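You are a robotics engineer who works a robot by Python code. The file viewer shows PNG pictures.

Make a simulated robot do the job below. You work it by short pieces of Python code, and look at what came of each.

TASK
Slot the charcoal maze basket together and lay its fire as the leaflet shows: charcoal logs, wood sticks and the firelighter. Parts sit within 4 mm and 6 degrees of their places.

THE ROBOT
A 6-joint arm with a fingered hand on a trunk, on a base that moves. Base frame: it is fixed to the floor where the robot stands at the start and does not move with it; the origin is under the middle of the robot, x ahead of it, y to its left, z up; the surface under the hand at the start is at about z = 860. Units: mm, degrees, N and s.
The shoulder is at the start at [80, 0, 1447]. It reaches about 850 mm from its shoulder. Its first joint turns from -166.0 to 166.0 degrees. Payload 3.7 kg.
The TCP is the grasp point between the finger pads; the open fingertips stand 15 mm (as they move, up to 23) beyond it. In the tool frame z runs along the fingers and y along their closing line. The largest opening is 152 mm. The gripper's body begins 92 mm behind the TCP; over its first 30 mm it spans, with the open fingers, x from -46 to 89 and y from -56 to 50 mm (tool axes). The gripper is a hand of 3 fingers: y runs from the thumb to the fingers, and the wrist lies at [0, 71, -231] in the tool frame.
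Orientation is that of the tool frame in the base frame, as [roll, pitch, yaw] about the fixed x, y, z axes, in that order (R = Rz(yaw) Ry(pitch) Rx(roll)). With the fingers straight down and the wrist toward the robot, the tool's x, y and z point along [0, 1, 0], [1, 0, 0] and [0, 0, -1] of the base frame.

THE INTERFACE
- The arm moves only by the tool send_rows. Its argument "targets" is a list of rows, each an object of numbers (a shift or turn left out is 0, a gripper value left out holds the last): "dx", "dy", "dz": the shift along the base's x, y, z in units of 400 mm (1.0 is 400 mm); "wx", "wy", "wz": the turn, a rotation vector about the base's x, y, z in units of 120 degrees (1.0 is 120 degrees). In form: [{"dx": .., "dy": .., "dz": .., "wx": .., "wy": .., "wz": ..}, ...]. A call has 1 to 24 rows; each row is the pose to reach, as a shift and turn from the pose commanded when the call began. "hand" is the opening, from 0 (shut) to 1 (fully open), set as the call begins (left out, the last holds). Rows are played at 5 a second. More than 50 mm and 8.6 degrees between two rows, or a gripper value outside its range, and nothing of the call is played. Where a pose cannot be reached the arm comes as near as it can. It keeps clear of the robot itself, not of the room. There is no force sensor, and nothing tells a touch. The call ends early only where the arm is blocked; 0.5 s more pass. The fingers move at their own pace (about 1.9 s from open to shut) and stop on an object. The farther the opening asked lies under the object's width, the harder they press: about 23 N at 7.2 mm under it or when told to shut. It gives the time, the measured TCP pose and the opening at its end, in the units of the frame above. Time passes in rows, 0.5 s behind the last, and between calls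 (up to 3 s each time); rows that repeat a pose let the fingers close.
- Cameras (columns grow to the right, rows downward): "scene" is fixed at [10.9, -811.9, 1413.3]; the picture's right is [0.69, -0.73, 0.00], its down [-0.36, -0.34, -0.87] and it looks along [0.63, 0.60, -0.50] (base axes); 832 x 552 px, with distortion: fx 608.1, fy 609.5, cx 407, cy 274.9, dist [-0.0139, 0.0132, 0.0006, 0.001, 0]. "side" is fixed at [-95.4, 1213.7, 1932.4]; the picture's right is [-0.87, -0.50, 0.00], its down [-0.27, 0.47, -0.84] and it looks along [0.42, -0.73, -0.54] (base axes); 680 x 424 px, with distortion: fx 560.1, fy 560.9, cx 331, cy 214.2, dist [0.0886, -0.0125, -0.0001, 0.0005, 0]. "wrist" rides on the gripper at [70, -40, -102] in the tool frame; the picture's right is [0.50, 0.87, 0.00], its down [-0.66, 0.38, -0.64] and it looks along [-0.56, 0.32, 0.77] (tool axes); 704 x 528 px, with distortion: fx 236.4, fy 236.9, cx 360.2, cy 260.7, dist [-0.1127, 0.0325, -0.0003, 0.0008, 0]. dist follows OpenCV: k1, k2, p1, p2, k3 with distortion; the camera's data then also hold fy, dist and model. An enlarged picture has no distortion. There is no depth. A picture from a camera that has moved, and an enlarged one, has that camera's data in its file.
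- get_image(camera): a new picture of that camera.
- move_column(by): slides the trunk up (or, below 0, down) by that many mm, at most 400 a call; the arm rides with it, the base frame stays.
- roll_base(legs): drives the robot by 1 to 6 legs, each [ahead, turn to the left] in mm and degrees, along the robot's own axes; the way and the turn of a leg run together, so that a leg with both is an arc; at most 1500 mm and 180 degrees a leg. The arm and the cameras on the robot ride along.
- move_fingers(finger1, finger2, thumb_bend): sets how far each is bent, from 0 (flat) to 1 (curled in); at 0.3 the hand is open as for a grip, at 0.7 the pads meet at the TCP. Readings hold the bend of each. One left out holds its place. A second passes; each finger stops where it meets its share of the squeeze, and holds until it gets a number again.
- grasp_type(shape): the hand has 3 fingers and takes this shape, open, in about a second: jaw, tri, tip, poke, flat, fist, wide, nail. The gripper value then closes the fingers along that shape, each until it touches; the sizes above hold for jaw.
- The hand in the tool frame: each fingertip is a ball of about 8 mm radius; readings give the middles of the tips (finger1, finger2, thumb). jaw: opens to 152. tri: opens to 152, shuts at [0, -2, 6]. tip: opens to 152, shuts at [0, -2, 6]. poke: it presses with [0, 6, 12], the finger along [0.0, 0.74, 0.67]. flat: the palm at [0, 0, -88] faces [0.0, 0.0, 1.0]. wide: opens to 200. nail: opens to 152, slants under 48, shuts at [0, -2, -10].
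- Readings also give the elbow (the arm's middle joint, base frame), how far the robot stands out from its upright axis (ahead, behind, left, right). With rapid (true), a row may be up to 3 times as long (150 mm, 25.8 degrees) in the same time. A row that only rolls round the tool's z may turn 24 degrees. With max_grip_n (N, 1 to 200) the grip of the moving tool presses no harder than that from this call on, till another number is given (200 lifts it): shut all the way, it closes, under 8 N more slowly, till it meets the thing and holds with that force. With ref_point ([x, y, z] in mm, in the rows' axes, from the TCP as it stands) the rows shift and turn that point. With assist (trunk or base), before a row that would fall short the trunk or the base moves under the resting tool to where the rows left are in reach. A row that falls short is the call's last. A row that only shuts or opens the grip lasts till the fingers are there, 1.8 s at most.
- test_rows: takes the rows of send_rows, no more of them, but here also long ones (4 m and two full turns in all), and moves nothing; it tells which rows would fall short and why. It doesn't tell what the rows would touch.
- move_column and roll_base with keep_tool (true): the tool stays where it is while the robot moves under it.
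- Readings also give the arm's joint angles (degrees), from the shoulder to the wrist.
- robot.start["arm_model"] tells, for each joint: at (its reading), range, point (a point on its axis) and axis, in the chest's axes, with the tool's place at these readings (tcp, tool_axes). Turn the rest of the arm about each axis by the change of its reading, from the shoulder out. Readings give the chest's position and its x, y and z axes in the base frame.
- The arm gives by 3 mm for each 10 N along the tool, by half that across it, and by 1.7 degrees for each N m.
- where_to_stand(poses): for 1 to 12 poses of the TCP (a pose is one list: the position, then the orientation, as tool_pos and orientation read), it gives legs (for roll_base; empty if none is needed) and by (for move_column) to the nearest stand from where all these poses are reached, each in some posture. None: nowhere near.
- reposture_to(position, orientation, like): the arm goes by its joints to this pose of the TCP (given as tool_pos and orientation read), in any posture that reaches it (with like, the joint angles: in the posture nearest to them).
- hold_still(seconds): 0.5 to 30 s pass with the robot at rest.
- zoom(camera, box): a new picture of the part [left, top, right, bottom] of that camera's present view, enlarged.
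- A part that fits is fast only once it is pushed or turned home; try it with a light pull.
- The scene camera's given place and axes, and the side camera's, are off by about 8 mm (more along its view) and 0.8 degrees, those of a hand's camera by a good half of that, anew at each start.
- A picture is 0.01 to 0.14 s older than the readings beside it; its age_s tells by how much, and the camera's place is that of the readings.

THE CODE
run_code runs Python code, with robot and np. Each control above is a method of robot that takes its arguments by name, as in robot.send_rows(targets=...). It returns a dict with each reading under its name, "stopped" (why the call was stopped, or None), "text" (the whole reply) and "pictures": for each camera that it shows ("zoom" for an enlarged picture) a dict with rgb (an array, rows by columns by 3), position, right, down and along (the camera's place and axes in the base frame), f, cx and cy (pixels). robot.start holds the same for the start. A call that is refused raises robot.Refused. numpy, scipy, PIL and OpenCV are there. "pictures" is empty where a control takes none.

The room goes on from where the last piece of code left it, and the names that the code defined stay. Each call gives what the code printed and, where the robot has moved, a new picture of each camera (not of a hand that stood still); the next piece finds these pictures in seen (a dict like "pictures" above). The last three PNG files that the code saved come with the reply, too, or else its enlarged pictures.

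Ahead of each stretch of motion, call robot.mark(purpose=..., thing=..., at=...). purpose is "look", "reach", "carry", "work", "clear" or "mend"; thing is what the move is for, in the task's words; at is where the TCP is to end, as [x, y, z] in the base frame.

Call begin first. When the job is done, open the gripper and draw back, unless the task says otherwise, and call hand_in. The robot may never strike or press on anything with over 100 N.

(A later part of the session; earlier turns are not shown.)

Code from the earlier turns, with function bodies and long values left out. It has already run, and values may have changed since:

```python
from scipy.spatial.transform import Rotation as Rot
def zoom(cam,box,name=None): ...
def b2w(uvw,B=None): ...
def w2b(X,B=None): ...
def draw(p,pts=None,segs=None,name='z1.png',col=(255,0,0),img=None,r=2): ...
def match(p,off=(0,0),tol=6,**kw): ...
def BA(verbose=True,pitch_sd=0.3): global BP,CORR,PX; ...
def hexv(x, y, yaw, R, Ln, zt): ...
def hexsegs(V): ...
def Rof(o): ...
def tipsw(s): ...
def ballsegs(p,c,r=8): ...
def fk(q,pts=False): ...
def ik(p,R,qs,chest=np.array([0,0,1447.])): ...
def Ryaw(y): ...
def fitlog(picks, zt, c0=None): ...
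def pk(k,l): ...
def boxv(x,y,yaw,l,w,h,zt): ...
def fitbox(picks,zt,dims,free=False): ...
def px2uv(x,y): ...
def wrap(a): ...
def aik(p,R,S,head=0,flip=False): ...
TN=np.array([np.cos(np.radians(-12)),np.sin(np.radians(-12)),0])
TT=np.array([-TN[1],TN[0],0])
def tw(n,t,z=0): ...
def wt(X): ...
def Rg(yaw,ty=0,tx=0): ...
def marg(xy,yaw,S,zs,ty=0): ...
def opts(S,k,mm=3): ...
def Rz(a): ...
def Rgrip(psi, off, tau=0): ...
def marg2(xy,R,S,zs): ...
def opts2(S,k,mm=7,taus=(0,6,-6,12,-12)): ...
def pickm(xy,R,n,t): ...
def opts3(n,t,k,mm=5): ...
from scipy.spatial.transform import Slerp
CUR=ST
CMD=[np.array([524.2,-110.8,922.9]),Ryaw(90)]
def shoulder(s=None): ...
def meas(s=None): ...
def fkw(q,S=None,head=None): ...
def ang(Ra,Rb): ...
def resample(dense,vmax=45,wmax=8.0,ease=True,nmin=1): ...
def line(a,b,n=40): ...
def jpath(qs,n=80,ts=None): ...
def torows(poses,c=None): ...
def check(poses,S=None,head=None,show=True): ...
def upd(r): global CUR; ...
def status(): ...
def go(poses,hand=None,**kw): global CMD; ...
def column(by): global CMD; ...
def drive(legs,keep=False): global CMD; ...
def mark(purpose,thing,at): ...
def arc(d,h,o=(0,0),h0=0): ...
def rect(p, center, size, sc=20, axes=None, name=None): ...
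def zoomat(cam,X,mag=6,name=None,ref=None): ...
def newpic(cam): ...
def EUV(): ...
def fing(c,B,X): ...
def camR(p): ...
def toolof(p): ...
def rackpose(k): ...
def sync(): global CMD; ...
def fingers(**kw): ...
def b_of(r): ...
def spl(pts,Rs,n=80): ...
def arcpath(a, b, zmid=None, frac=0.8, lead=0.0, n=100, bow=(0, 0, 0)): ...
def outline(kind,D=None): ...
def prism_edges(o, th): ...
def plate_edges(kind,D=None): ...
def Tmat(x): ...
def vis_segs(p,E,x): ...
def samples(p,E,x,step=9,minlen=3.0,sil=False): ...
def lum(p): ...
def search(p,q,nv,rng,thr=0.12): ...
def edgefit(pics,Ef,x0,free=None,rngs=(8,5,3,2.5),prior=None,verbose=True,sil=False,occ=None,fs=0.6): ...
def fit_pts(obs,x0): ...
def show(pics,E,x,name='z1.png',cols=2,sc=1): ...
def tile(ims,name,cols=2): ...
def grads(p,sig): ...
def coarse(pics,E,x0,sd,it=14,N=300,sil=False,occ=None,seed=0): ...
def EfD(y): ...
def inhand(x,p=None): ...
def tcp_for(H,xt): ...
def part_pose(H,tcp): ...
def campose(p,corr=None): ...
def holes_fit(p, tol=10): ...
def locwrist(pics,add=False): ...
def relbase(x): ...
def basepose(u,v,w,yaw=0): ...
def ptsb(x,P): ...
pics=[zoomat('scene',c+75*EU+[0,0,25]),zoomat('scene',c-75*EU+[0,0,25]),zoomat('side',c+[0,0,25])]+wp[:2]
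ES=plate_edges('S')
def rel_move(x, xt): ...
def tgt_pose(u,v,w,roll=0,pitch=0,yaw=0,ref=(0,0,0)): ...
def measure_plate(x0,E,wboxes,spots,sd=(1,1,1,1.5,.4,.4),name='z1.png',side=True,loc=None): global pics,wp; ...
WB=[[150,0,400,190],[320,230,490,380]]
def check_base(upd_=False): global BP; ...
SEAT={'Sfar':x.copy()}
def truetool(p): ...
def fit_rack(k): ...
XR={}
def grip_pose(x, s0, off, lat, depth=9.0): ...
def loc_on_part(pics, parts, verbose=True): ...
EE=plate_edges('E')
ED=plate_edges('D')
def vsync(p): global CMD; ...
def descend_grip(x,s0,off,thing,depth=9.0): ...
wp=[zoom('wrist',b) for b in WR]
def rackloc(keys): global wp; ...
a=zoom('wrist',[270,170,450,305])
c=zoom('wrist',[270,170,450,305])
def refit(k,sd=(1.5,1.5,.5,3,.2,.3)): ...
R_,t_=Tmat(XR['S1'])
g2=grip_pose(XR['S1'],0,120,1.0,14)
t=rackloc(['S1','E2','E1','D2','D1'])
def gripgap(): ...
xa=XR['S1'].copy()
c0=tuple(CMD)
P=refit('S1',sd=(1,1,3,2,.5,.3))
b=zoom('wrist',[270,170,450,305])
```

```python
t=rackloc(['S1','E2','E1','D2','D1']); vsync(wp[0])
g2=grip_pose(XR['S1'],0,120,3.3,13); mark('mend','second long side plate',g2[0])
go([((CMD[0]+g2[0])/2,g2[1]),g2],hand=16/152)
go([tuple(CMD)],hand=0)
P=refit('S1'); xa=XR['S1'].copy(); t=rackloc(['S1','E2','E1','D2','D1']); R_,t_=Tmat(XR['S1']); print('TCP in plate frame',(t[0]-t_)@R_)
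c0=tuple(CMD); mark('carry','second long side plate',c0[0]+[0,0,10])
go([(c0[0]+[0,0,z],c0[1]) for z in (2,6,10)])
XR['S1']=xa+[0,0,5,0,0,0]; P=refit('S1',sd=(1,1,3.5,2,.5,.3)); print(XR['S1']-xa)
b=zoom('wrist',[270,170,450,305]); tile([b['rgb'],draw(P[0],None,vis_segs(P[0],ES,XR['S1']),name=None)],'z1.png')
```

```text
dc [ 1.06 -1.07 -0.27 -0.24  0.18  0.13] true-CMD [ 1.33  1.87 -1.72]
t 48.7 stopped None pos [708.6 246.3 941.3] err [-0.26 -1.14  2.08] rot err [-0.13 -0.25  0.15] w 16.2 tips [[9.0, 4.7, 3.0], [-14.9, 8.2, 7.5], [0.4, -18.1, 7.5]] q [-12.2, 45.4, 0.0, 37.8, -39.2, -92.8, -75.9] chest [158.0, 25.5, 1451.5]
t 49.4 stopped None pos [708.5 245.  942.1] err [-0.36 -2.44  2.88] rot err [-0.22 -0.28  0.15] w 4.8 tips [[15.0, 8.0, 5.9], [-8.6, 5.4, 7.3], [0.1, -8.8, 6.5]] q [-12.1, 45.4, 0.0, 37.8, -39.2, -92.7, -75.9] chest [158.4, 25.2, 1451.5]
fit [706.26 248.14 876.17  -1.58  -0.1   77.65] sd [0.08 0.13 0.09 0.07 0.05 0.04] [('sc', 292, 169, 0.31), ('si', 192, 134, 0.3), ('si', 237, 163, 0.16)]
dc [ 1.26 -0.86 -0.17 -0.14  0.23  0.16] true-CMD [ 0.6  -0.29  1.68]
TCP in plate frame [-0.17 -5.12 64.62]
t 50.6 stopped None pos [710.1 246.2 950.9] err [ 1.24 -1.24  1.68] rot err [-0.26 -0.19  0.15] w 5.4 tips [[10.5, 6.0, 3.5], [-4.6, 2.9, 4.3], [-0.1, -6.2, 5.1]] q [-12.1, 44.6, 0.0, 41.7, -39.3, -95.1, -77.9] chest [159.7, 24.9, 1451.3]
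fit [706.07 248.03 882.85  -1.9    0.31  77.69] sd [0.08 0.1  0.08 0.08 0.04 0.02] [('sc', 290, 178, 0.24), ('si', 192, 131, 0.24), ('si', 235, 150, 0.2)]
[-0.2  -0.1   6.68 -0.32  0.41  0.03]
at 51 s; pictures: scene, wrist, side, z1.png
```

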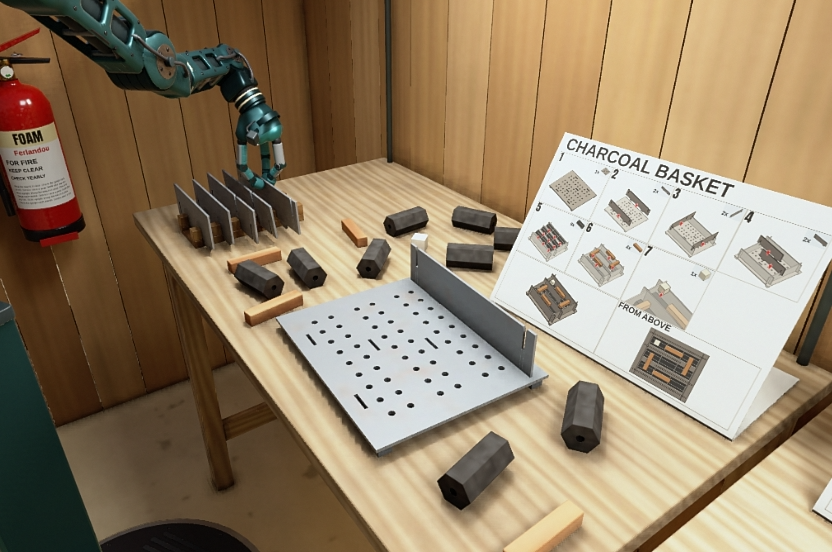

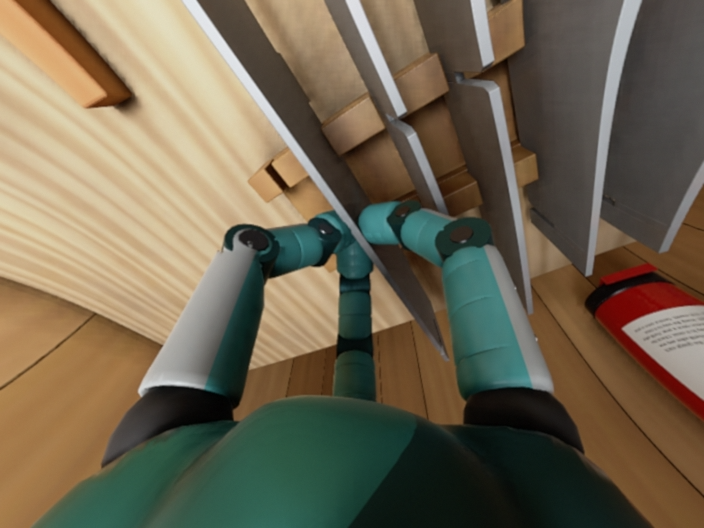

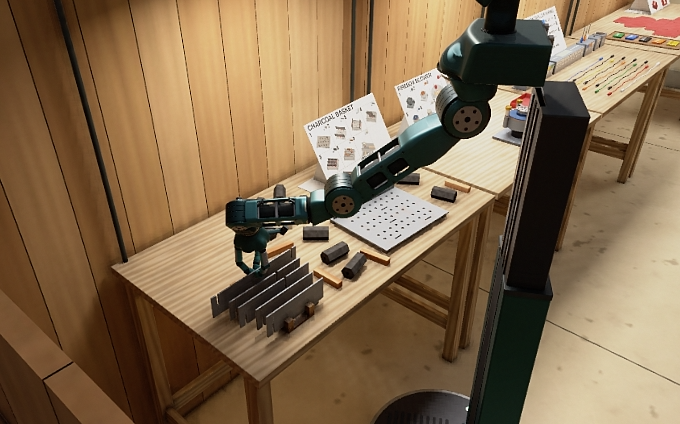

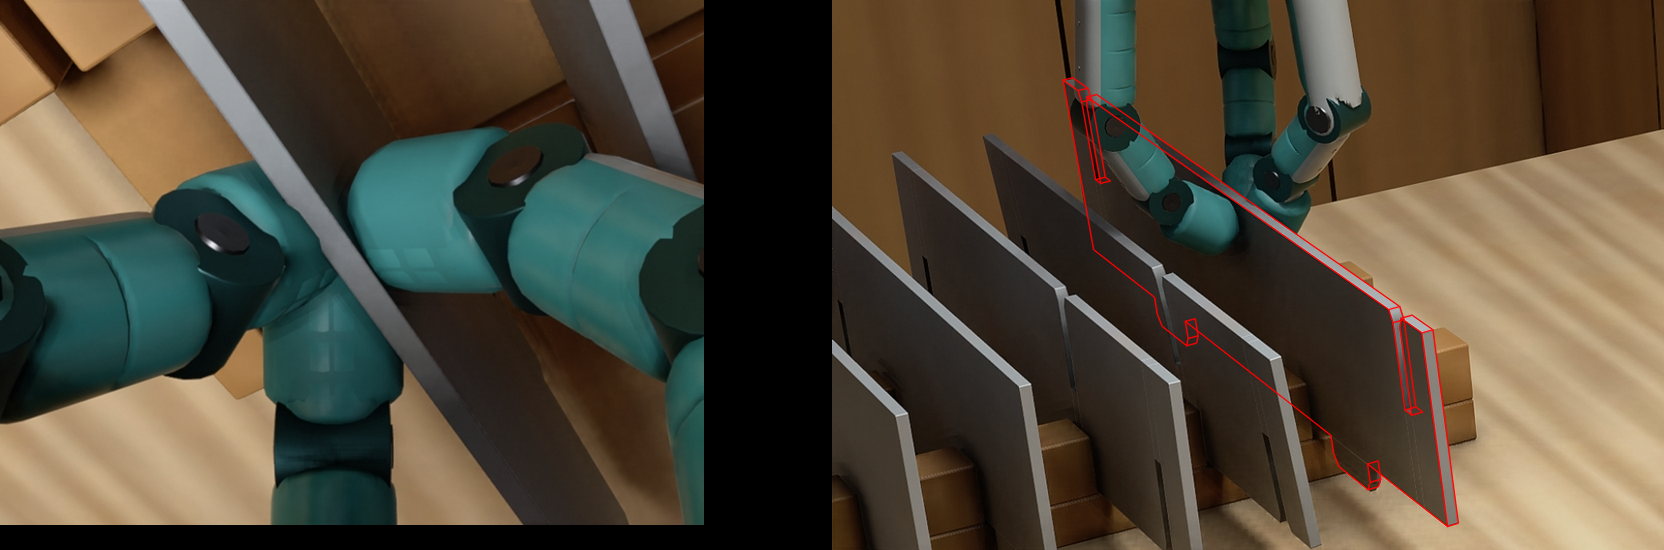

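```python
def held(E,x0,spots,sd=(1.2,1.2,1.5,2,.6,.6),name='z1.png',boxes=None):
    global wp,pics
    wp=[zoom('wrist',b) for b in (boxes or WB)]
    R,t=Tmat(x0); fx=[zoomat('scene',R@np.array(s,float)+t) for s in spots]+[zoomat('side',R@np.mean(spots,0)+t,5)]
    x=coarse(fx,E,x0,sd); x=edgefit(fx,lambda y:E,x,rngs=(4,3,2.5))
    loc_on_part(wp,[(E,x)],verbose=False); pics=fx+wp; x=edgefit(pics,lambda y:E,x,rngs=(3,2.5))
    tt=truetool(wp[0]); Rp,tp=Tmat(x); H=(tt[1].T@Rp,(tp-tt[0])@tt[1]); print('TCP in part',(tt[0]-tp)@Rp,'true-CMD',tt[0]-CMD[0],'pose',x)
    if name: show(pics[:4],E,x,name)
    return x,H
x,Hh=held(ES,XR['S1'],[(0,0,35)],name=None)
c0=tuple(CMD); mark('carry','second long side plate',c0[0]+[0,0,36])
go([(c0[0]+[0,0,z],c0[1]) for z in (3,9,17,25,32,36)])
x,Hh=held(ES,x+[0,0,36,0,0,0],[(0,0,35)],sd=(1.5,1.5,2,3,1,1.5))
```

```text
fit [706.12 248.11 882.76  -1.87   0.3   77.7 ] sd [0.09 0.12 0.09 0.08 0.05 0.03] [('sc', 290, 183, 0.23), ('si', 244, 168, 0.29)]
fit [706.1  248.1  882.76  -1.86   0.3   77.7 ] sd [0.04 0.08 0.07 0.03 0.03 0.01] [('sc', 290, 186, 0.21), ('si', 244, 169, 0.32), ('wr', 159, 99, 0.34), ('wr', 204, 160, 0.16)]
TCP in part [ 0.32 -5.57 65.81] true-CMD [ 0.74  0.57 -0.51] pose [706.1  248.1  882.76  -1.86   0.3   77.7 ]
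t 52.0 stopped None pos [710.1 245.5 985. ] err [ 1.24 -1.94 -0.22] rot err [-0.13 -0.25  0.15] w 5.4 tips [[10.5, 6.0, 3.5], [-4.6, 2.9, 4.3], [-0.1, -6.2, 5.1]] q [-12.1, 43.3, 0.0, 52.2, -40.2, -102.1, -83.8] chest [159.5, 24.9, 1451.3]
fit [704.49 247.71 919.84   0.07   0.63  77.7 ] sd [0.08 0.08 0.08 0.08 0.04 0.02] [('sc', 289, 189, 0.33), ('si', 250, 184, 0.45)]
fit [704.48 247.71 919.85   0.07   0.64  77.7 ] sd [0.04 0.07 0.07 0.03 0.03 0.01] [('sc', 289, 191, 0.34), ('si', 250, 185, 0.45), ('wr', 161, 130, 0.26), ('wr', 204, 163, 0.15)]
TCP in part [ 0.13 -5.44 65.86] true-CMD [ 1.2  -0.07  0.48] pose [704.48 247.71 919.85   0.07   0.64  77.7 ]
at 52 s; pictures: scene, wrist, side, z1.png
```

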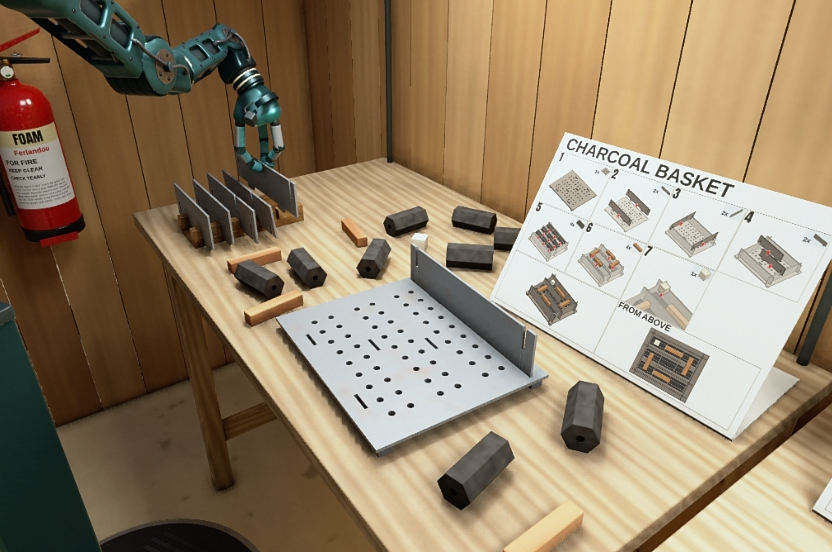

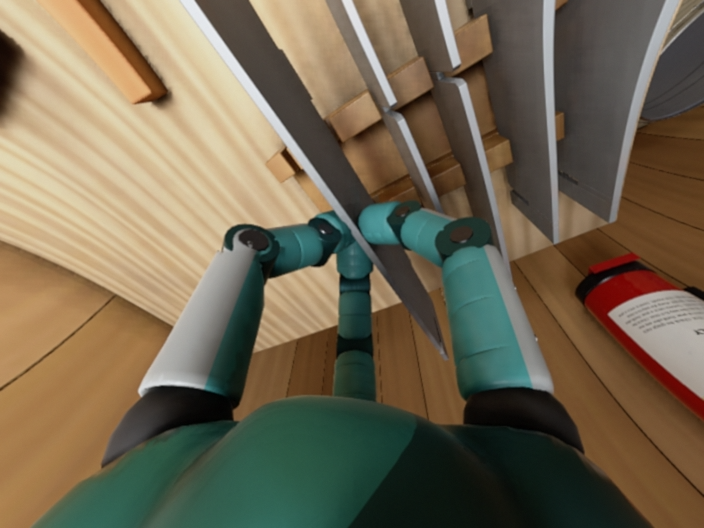

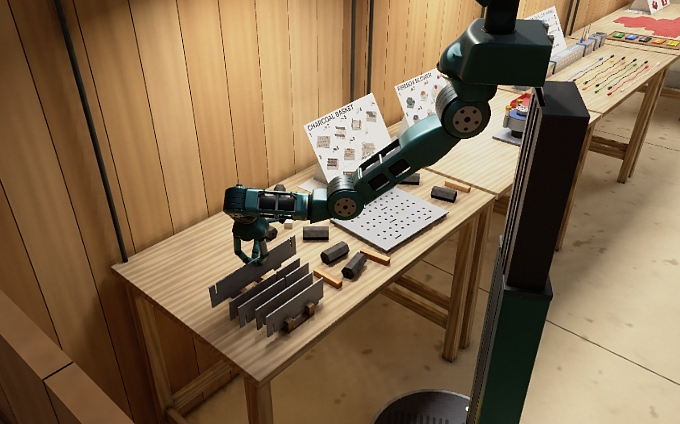

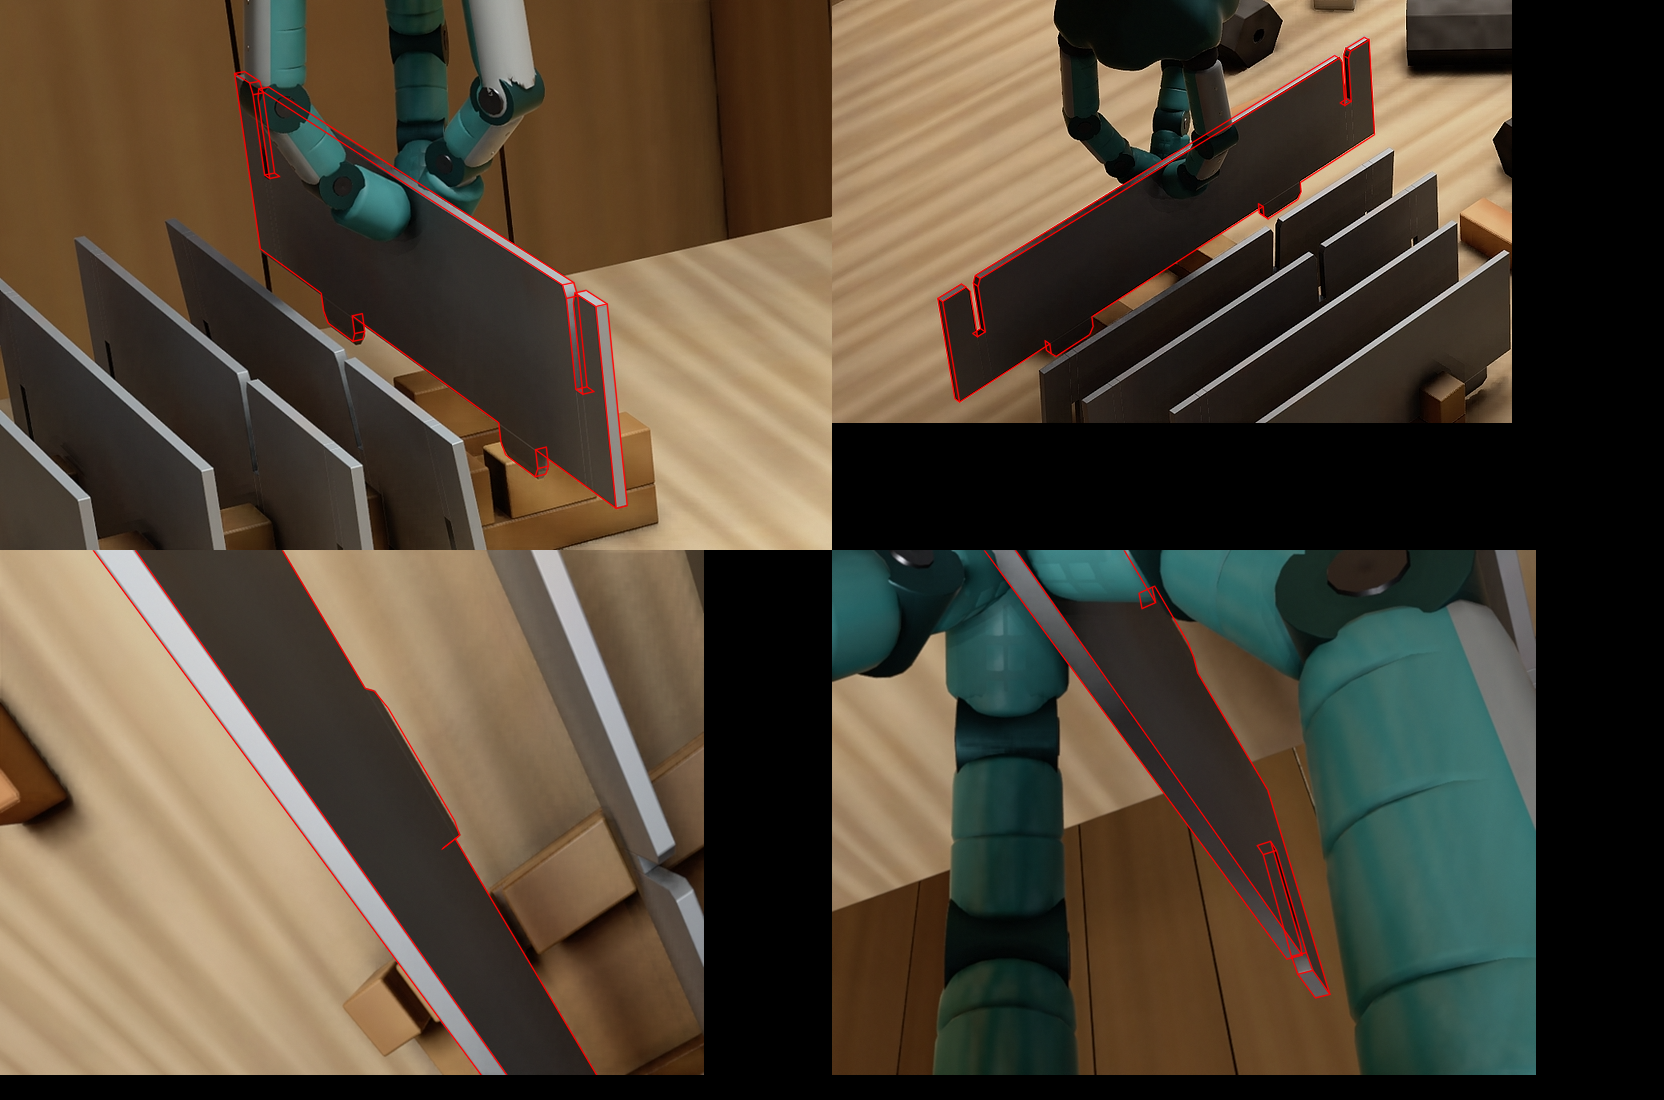

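```python
vsync(wp[0]); c0=tuple(CMD)
tg=tcp_for(Hh,basepose(-0.2,-111.1,11+13))
d=spl([c0[0],c0[0]+[0,0,9]-45*TT+2*TN,c0[0]+[0,0,12]-250*TT+2*TN,c0[0]+[0,0,12]-350*TT-25*TN,tg[0]+[0,0,22]+70*TT+15*TN,tg[0]+[0,0,8]+5*TT,tg[0]],[c0[1]]*3+[tg[1]]*4)
def resample2(dense,vmax=38,wmax=7.5,ramp=(0.3,0.65),down=(0.7,0.4,0.15)):
    P=np.array([d[0] for d in dense]); Rs=Rot.from_matrix(np.array([d[1] for d in dense]))
    ds=np.maximum(np.linalg.norm(np.diff(P,axis=0),axis=1)/vmax,np.degrees((Rs[1:]*Rs[:-1].inv()).magnitude())/wmax)+1e-9
    s=np.r_[0,np.cumsum(ds)]; tot=s[-1]; m=max(0,int(np.ceil(tot-sum(ramp)-sum(down)))); w=np.r_[ramp,np.ones(m),down]
    ss=np.minimum(np.cumsum(w)/w.sum()*tot,tot); sl=Slerp(s,Rs)
    return [(np.array([np.interp(x,s,P[:,i]) for i in range(3)]),sl(x).as_matrix()) for x in ss]
ps=resample2(d); print(len(ps),check(ps,show=False))
mark('carry','second long side plate',tg[0]-[0,0,24])
go(ps)
x=measure_plate(part_pose(Hh,meas()),ES,WB,[(75,0,25),(-75,0,25)],sd=(1.5,1.5,1.5,2,1.5,1),loc=[[0,0,330,250]])
```

```text
20 9.117214226081174
t 56.4 stopped None pos [ 443.  -277.8  970.1] err [-0.29 -1.83  0.15] rot err [0.16 0.08 0.11] w 5.4 tips [[10.5, 6.0, 3.5], [-4.6, 2.9, 4.3], [-0.1, -6.2, 5.1]] q [72.2, 6.3, 0.0, 110.4, -13.6, -79.5, -160.1] chest [159.4, 23.2, 1450.5]
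holes [8, 2, 20] dc [ 0.96 -0.83 -0.   -0.12  0.09  0.1 ] rms px 0.08
fit [ 435.95 -274.58  904.75    1.21    0.07   74.13] sd [0.05 0.09 0.06 0.02 0.03 0.01] [('sc', 265, 193, 0.17), ('sc', 265, 205, 0.18), ('si', 235, 125, 0.36), ('wr', 160, 144, 0.18), ('wr', 202, 169, 0.27)]
rel base [  -0.77 -113.1    24.67    1.21    0.07    0.22]
at 56 s; pictures: scene, wrist, side, z1.png
```

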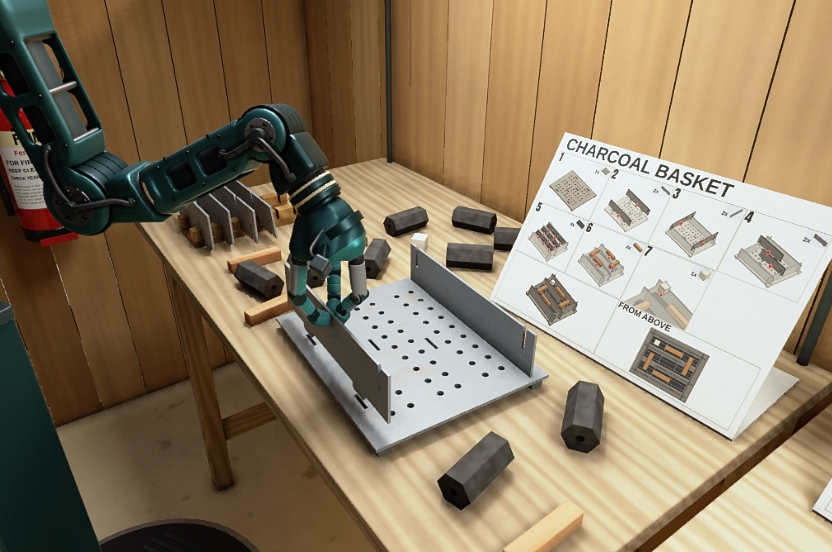

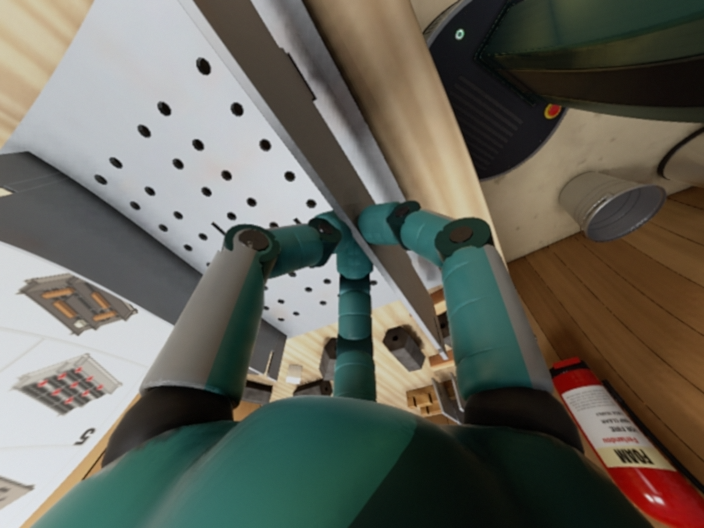

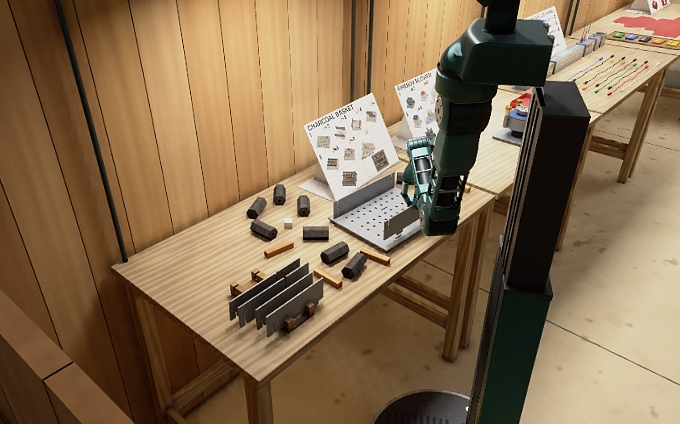

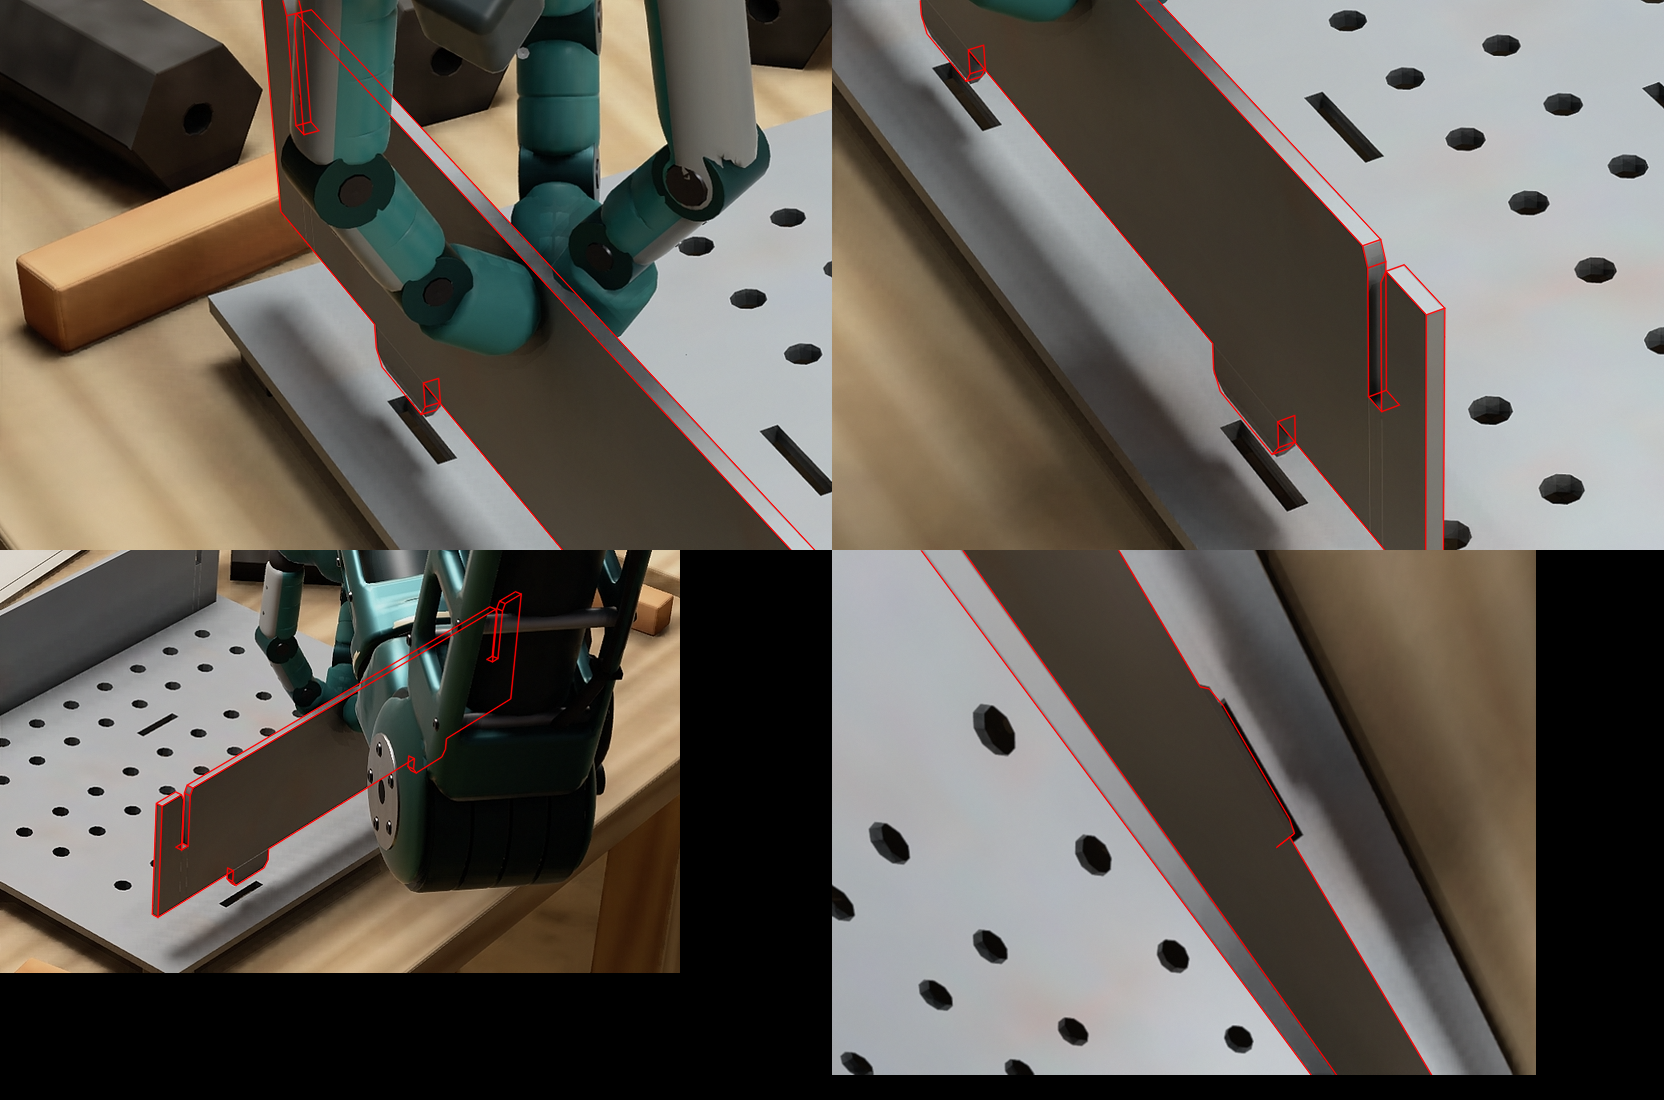

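```python
ps=[rel_move(x,tgt_pose(-0.1,-111.1,w,roll=1.2,ref=(0,0,-9))) for w in (11,7,4,2,0,-2)]
go(ps)
x=measure_plate(tgt_pose(-0.1,-111.1,-2,roll=1.2,ref=(0,0,-9)),ES,WB,[(75,0,25),(-75,0,25)],sd=(1.2,1.2,1.2,1.5,.5,.5),loc=[[0,0,330,250]])
```

```text
t 57.9 stopped None pos [ 445.5 -277.7  952.7] err [-0.05 -1.68  0.42] rot err [ 0.07  0.21 -0.08] w 5.4 tips [[10.5, 6.0, 3.5], [-4.6, 2.9, 4.3], [-0.1, -6.2, 5.1]] q [71.6, 5.7, 0.0, 107.1, -14.5, -75.9, -158.1] chest [159.3, 23.2, 1450.5]
holes [6, 3, 17] dc [-0.28 -1.11 -1.09 -0.03 -0.01  0.11] rms px 0.07
fit [ 438.81 -274.75  887.37    1.5    -0.24   73.88] sd [0.06 0.08 0.07 0.02 0.03 0.01] [('sc', 260, 191, 0.2), ('sc', 264, 218, 0.13), ('si', 234, 130, 0.53), ('wr', 161, 122, 0.21), ('wr', 203, 154, 0.31)]
rel base [  -0.15 -110.3     7.28    1.5    -0.24   -0.03]
at 58 s; pictures: scene, wrist, side, z1.png
```

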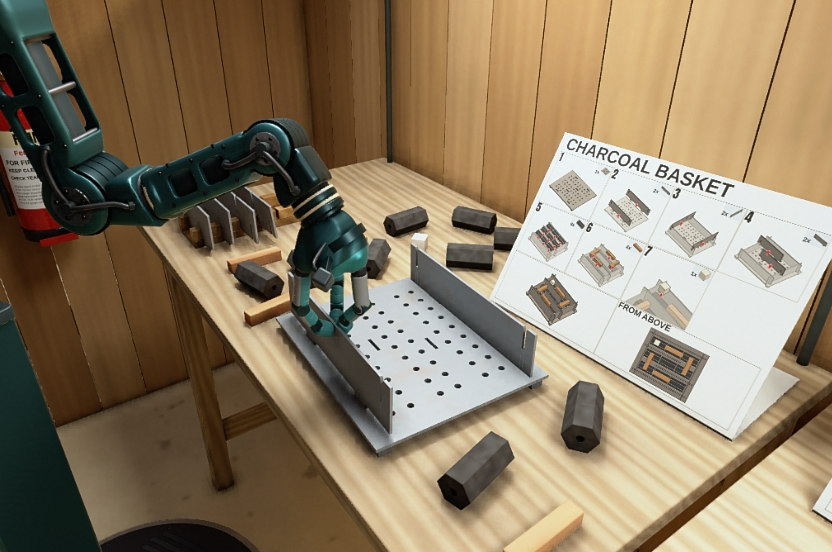

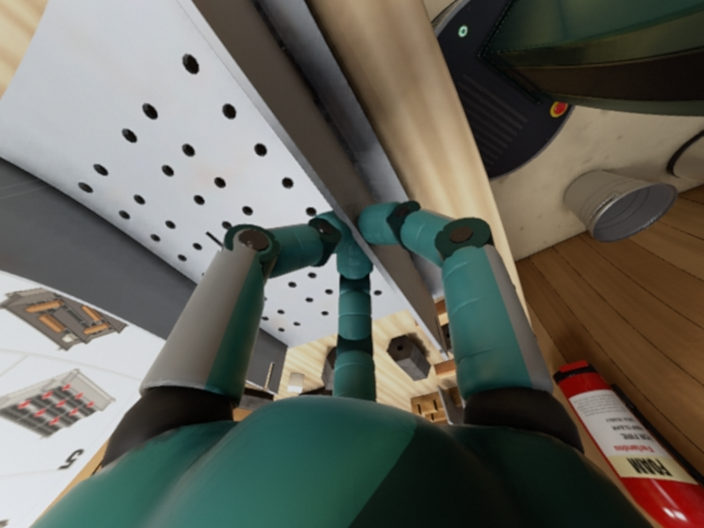

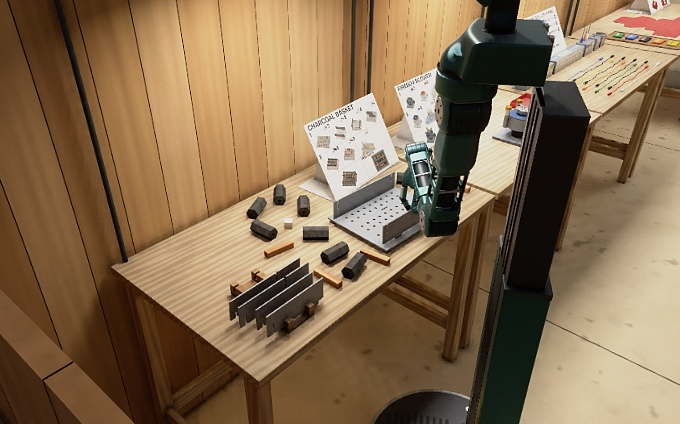

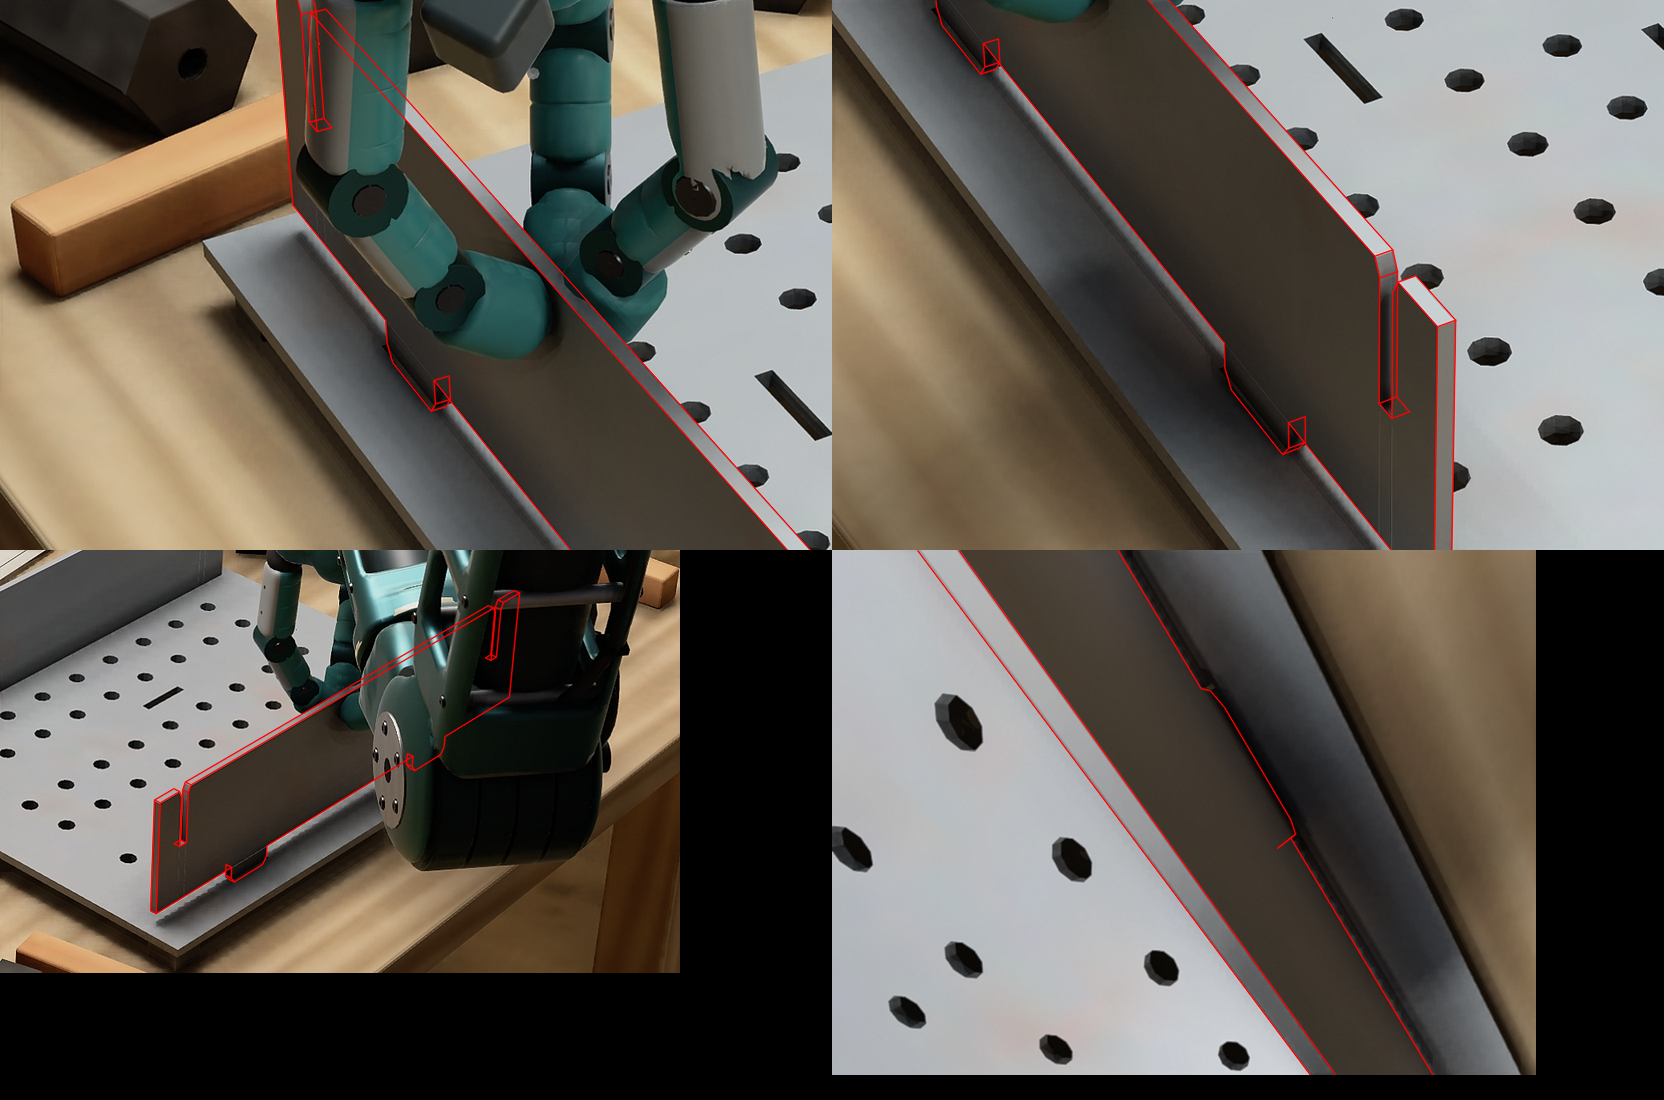

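```python
mark('work','second long side plate',CMD[0]-[0,0,10])
ps=[rel_move(x,tgt_pose(0,-111.1,w,roll=r_)) for w,r_ in ((5,1.0),(2,0.5),(-1,0),(-3.5,0))]
go(ps)
x=measure_plate(tgt_pose(0,-111.1,0),ES,WB,[(75,0,25),(-75,0,25)],loc=[[0,0,330,250]]); check_base()
xf=edgefit([zoomat('scene',b2w([s,111,30])) for s in (75,-75)]+[zoomat('side',b2w([40,111,30]))],lambda y:ES,SEAT['Sfar'],rngs=(5,3,2.5)); print('far',relbase(xf))
```

```text
t 59.2 stopped None pos [ 442.1 -275.   945.3] err [-1.16 -0.08  3.65] rot err [ 0.01  0.27 -0.22] w 5.5 tips [[10.5, 6.0, 3.5], [-4.6, 2.9, 4.3], [-0.1, -6.2, 5.1]] q [72.5, 4.0, 0.0, 107.1, -13.6, -72.8, -157.9] chest [159.0, 26.0, 1451.5]
holes [5, 2, 17] dc [ 0.34 -1.25 -0.7  -0.02  0.02 -0.  ] rms px 0.08
fit [ 437.97 -273.31  879.74   -0.79   -0.15   73.91] sd [0.07 0.11 0.08 0.03 0.03 0.01] [('sc', 256, 168, 0.31), ('sc', 265, 193, 0.25), ('si', 233, 139, 0.3), ('wr', 161, 143, 0.29), ('wr', 207, 168, 0.25)]
rel base [   1.   -111.51   -0.34   -0.79   -0.15    0.  ]
base moved [0.01 0.02 0.  ] n 40 rms 0.03
fit [ 651.81 -335.86  879.83   -0.12   -0.06   73.65] sd [0.1  0.08 0.08 0.04 0.02 0.02] [('sc', 252, 223, 0.18), ('sc', 289, 244, 0.1), ('si', 231, 188, 0.32)]
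far [  0.17 111.29  -0.26  -0.12  -0.06  -0.26]
at 59 s; pictures: scene, wrist, side, z1.png
```

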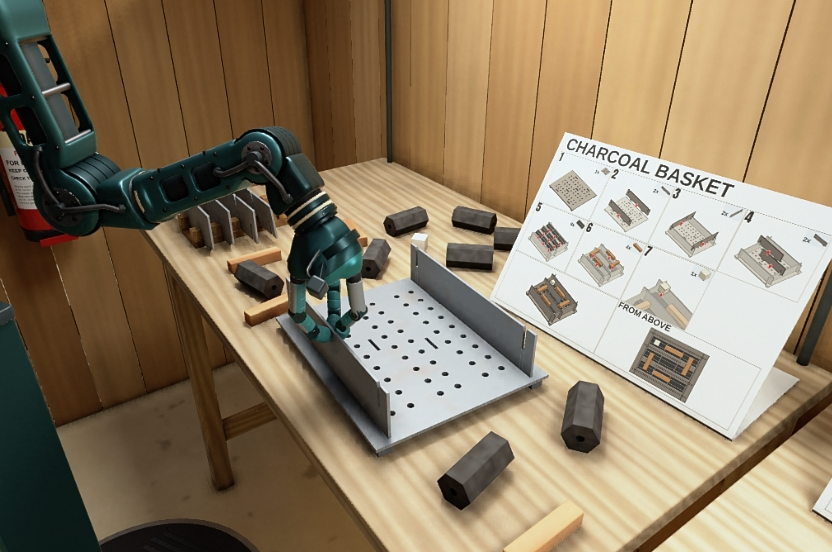

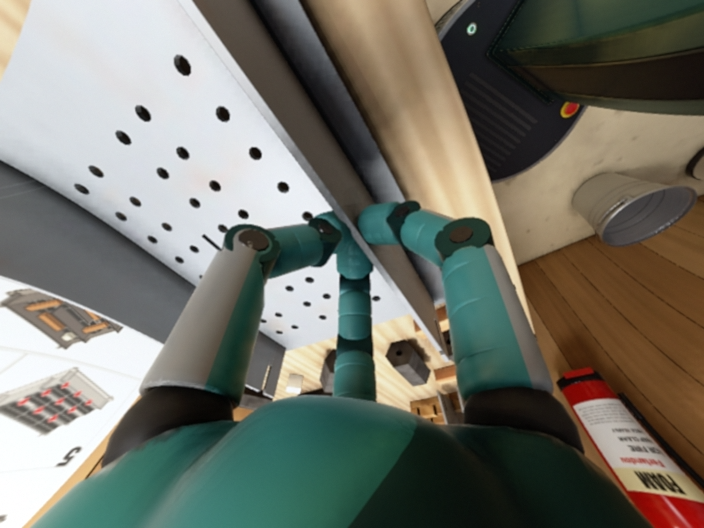

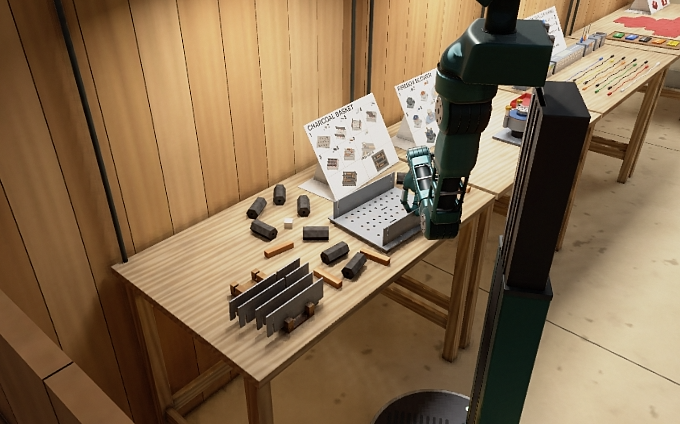

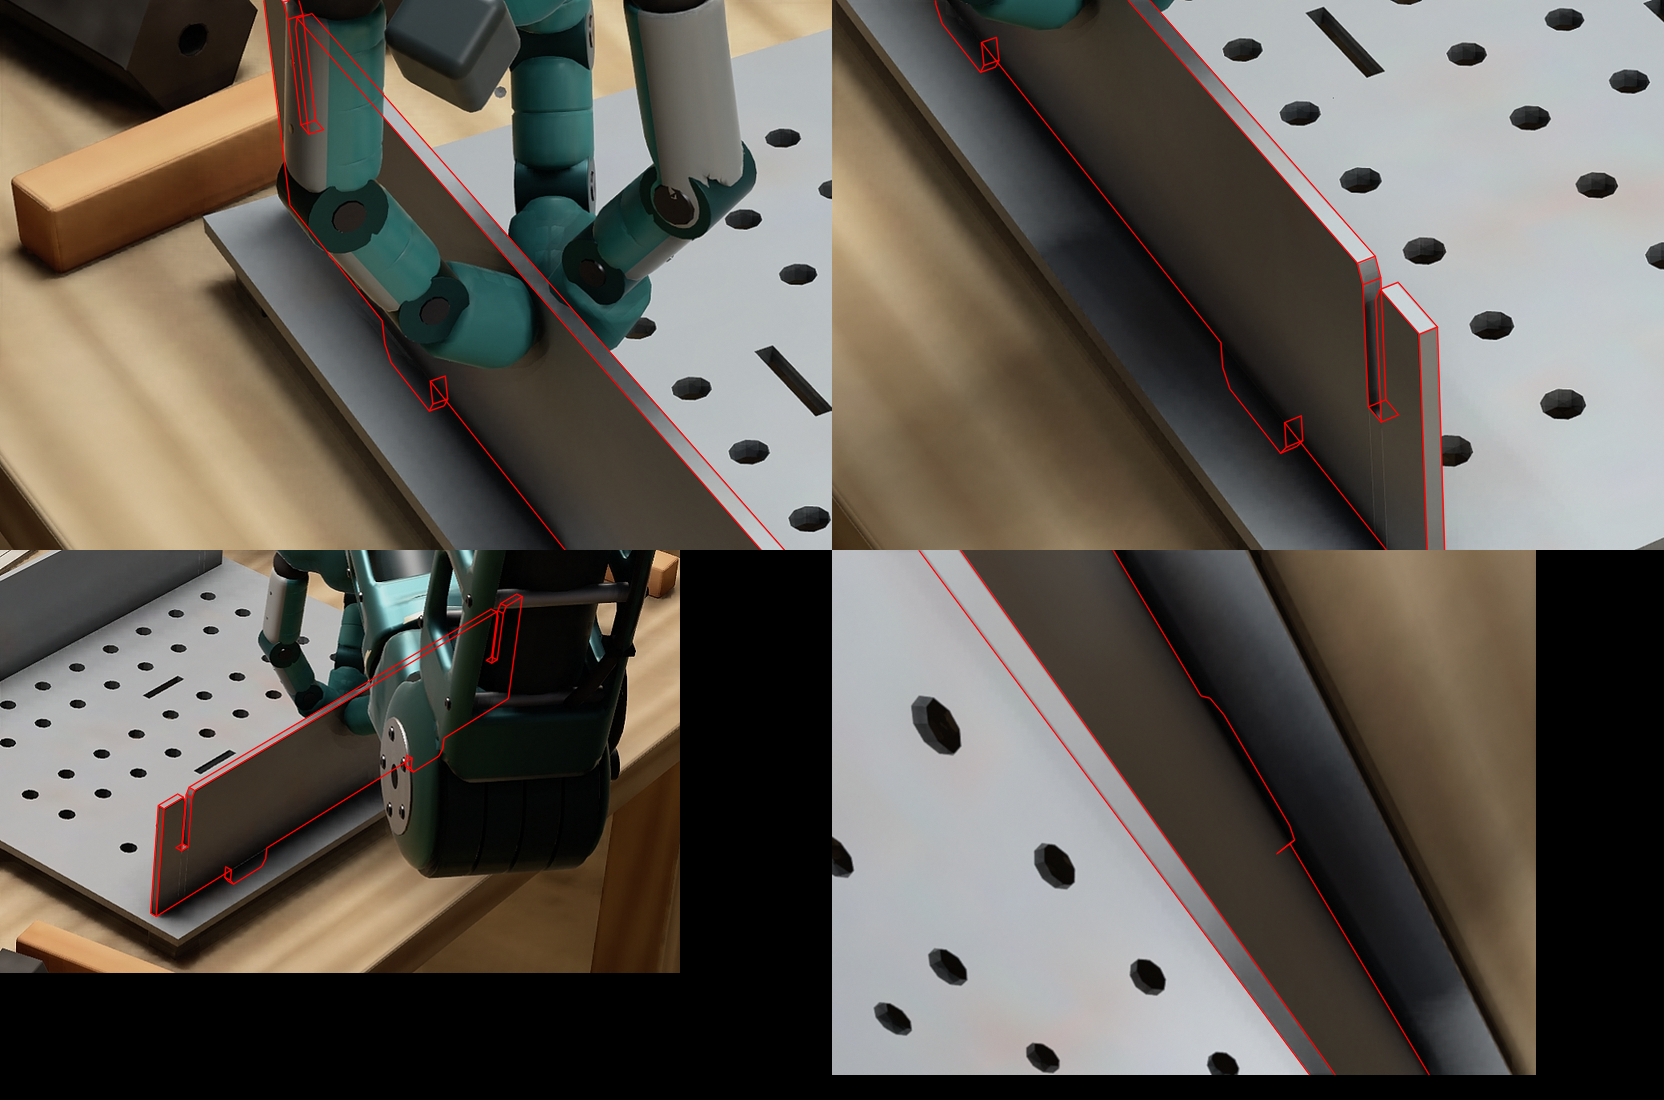

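```python
SEAT['Snear']=x.copy(); SEAT['Sfar']=xf.copy()
vsync(wp[0]); c0=tuple(CMD)
gp=grip_pose(XR['E2'],0,180,2.5,12); hov=(gp[0]+[0,0,40],gp[1])
mark('clear','second long side plate',c0[0]+[0,0,30])
go([(c0[0]+[0,0,z],c0[1]) for z in (3,4,12,30)],hand=22/152)
mark('reach','end plate',gp[0])
d=arcpath(CMD,hov,zmid=1005,frac=0.92,bow=40*TN)
ps=resample2(d,vmax=48,wmax=8,ramp=(0.6,),down=(0.6,0.25)); print(len(ps),check(ps,show=False))
go(ps,hand=17/152)
```

```text
t 60.4 stopped None pos [ 440.3 -276.   973.5] err [-1.41 -1.11 -2.3 ] rot err [ 0.19  0.03 -0.13] w 22.4 tips [[17.8, 10.1, 6.4], [-17.5, 10.1, 5.4], [-0.5, -20.7, 6.1]] q [72.6, 5.5, 0.0, 111.7, -13.3, -78.7, -159.5] chest [158.9, 25.2, 1451.2]
14 13.42256861244158
t 63.7 stopped None pos [660.8 257.4 979.3] err [ 0.17  0.02 -0.95] rot err [0.18 0.37 0.07] w 16.7 tips [[13.8, 7.3, 5.8], [-14.2, 8.4, 6.4], [0.3, -17.0, 6.1]] q [-13.6, 23.0, 0.0, 87.6, -26.6, -80.8, -138.8] chest [158.8, 25.5, 1451.2]
at 64 s; pictures: scene, wrist, side
```

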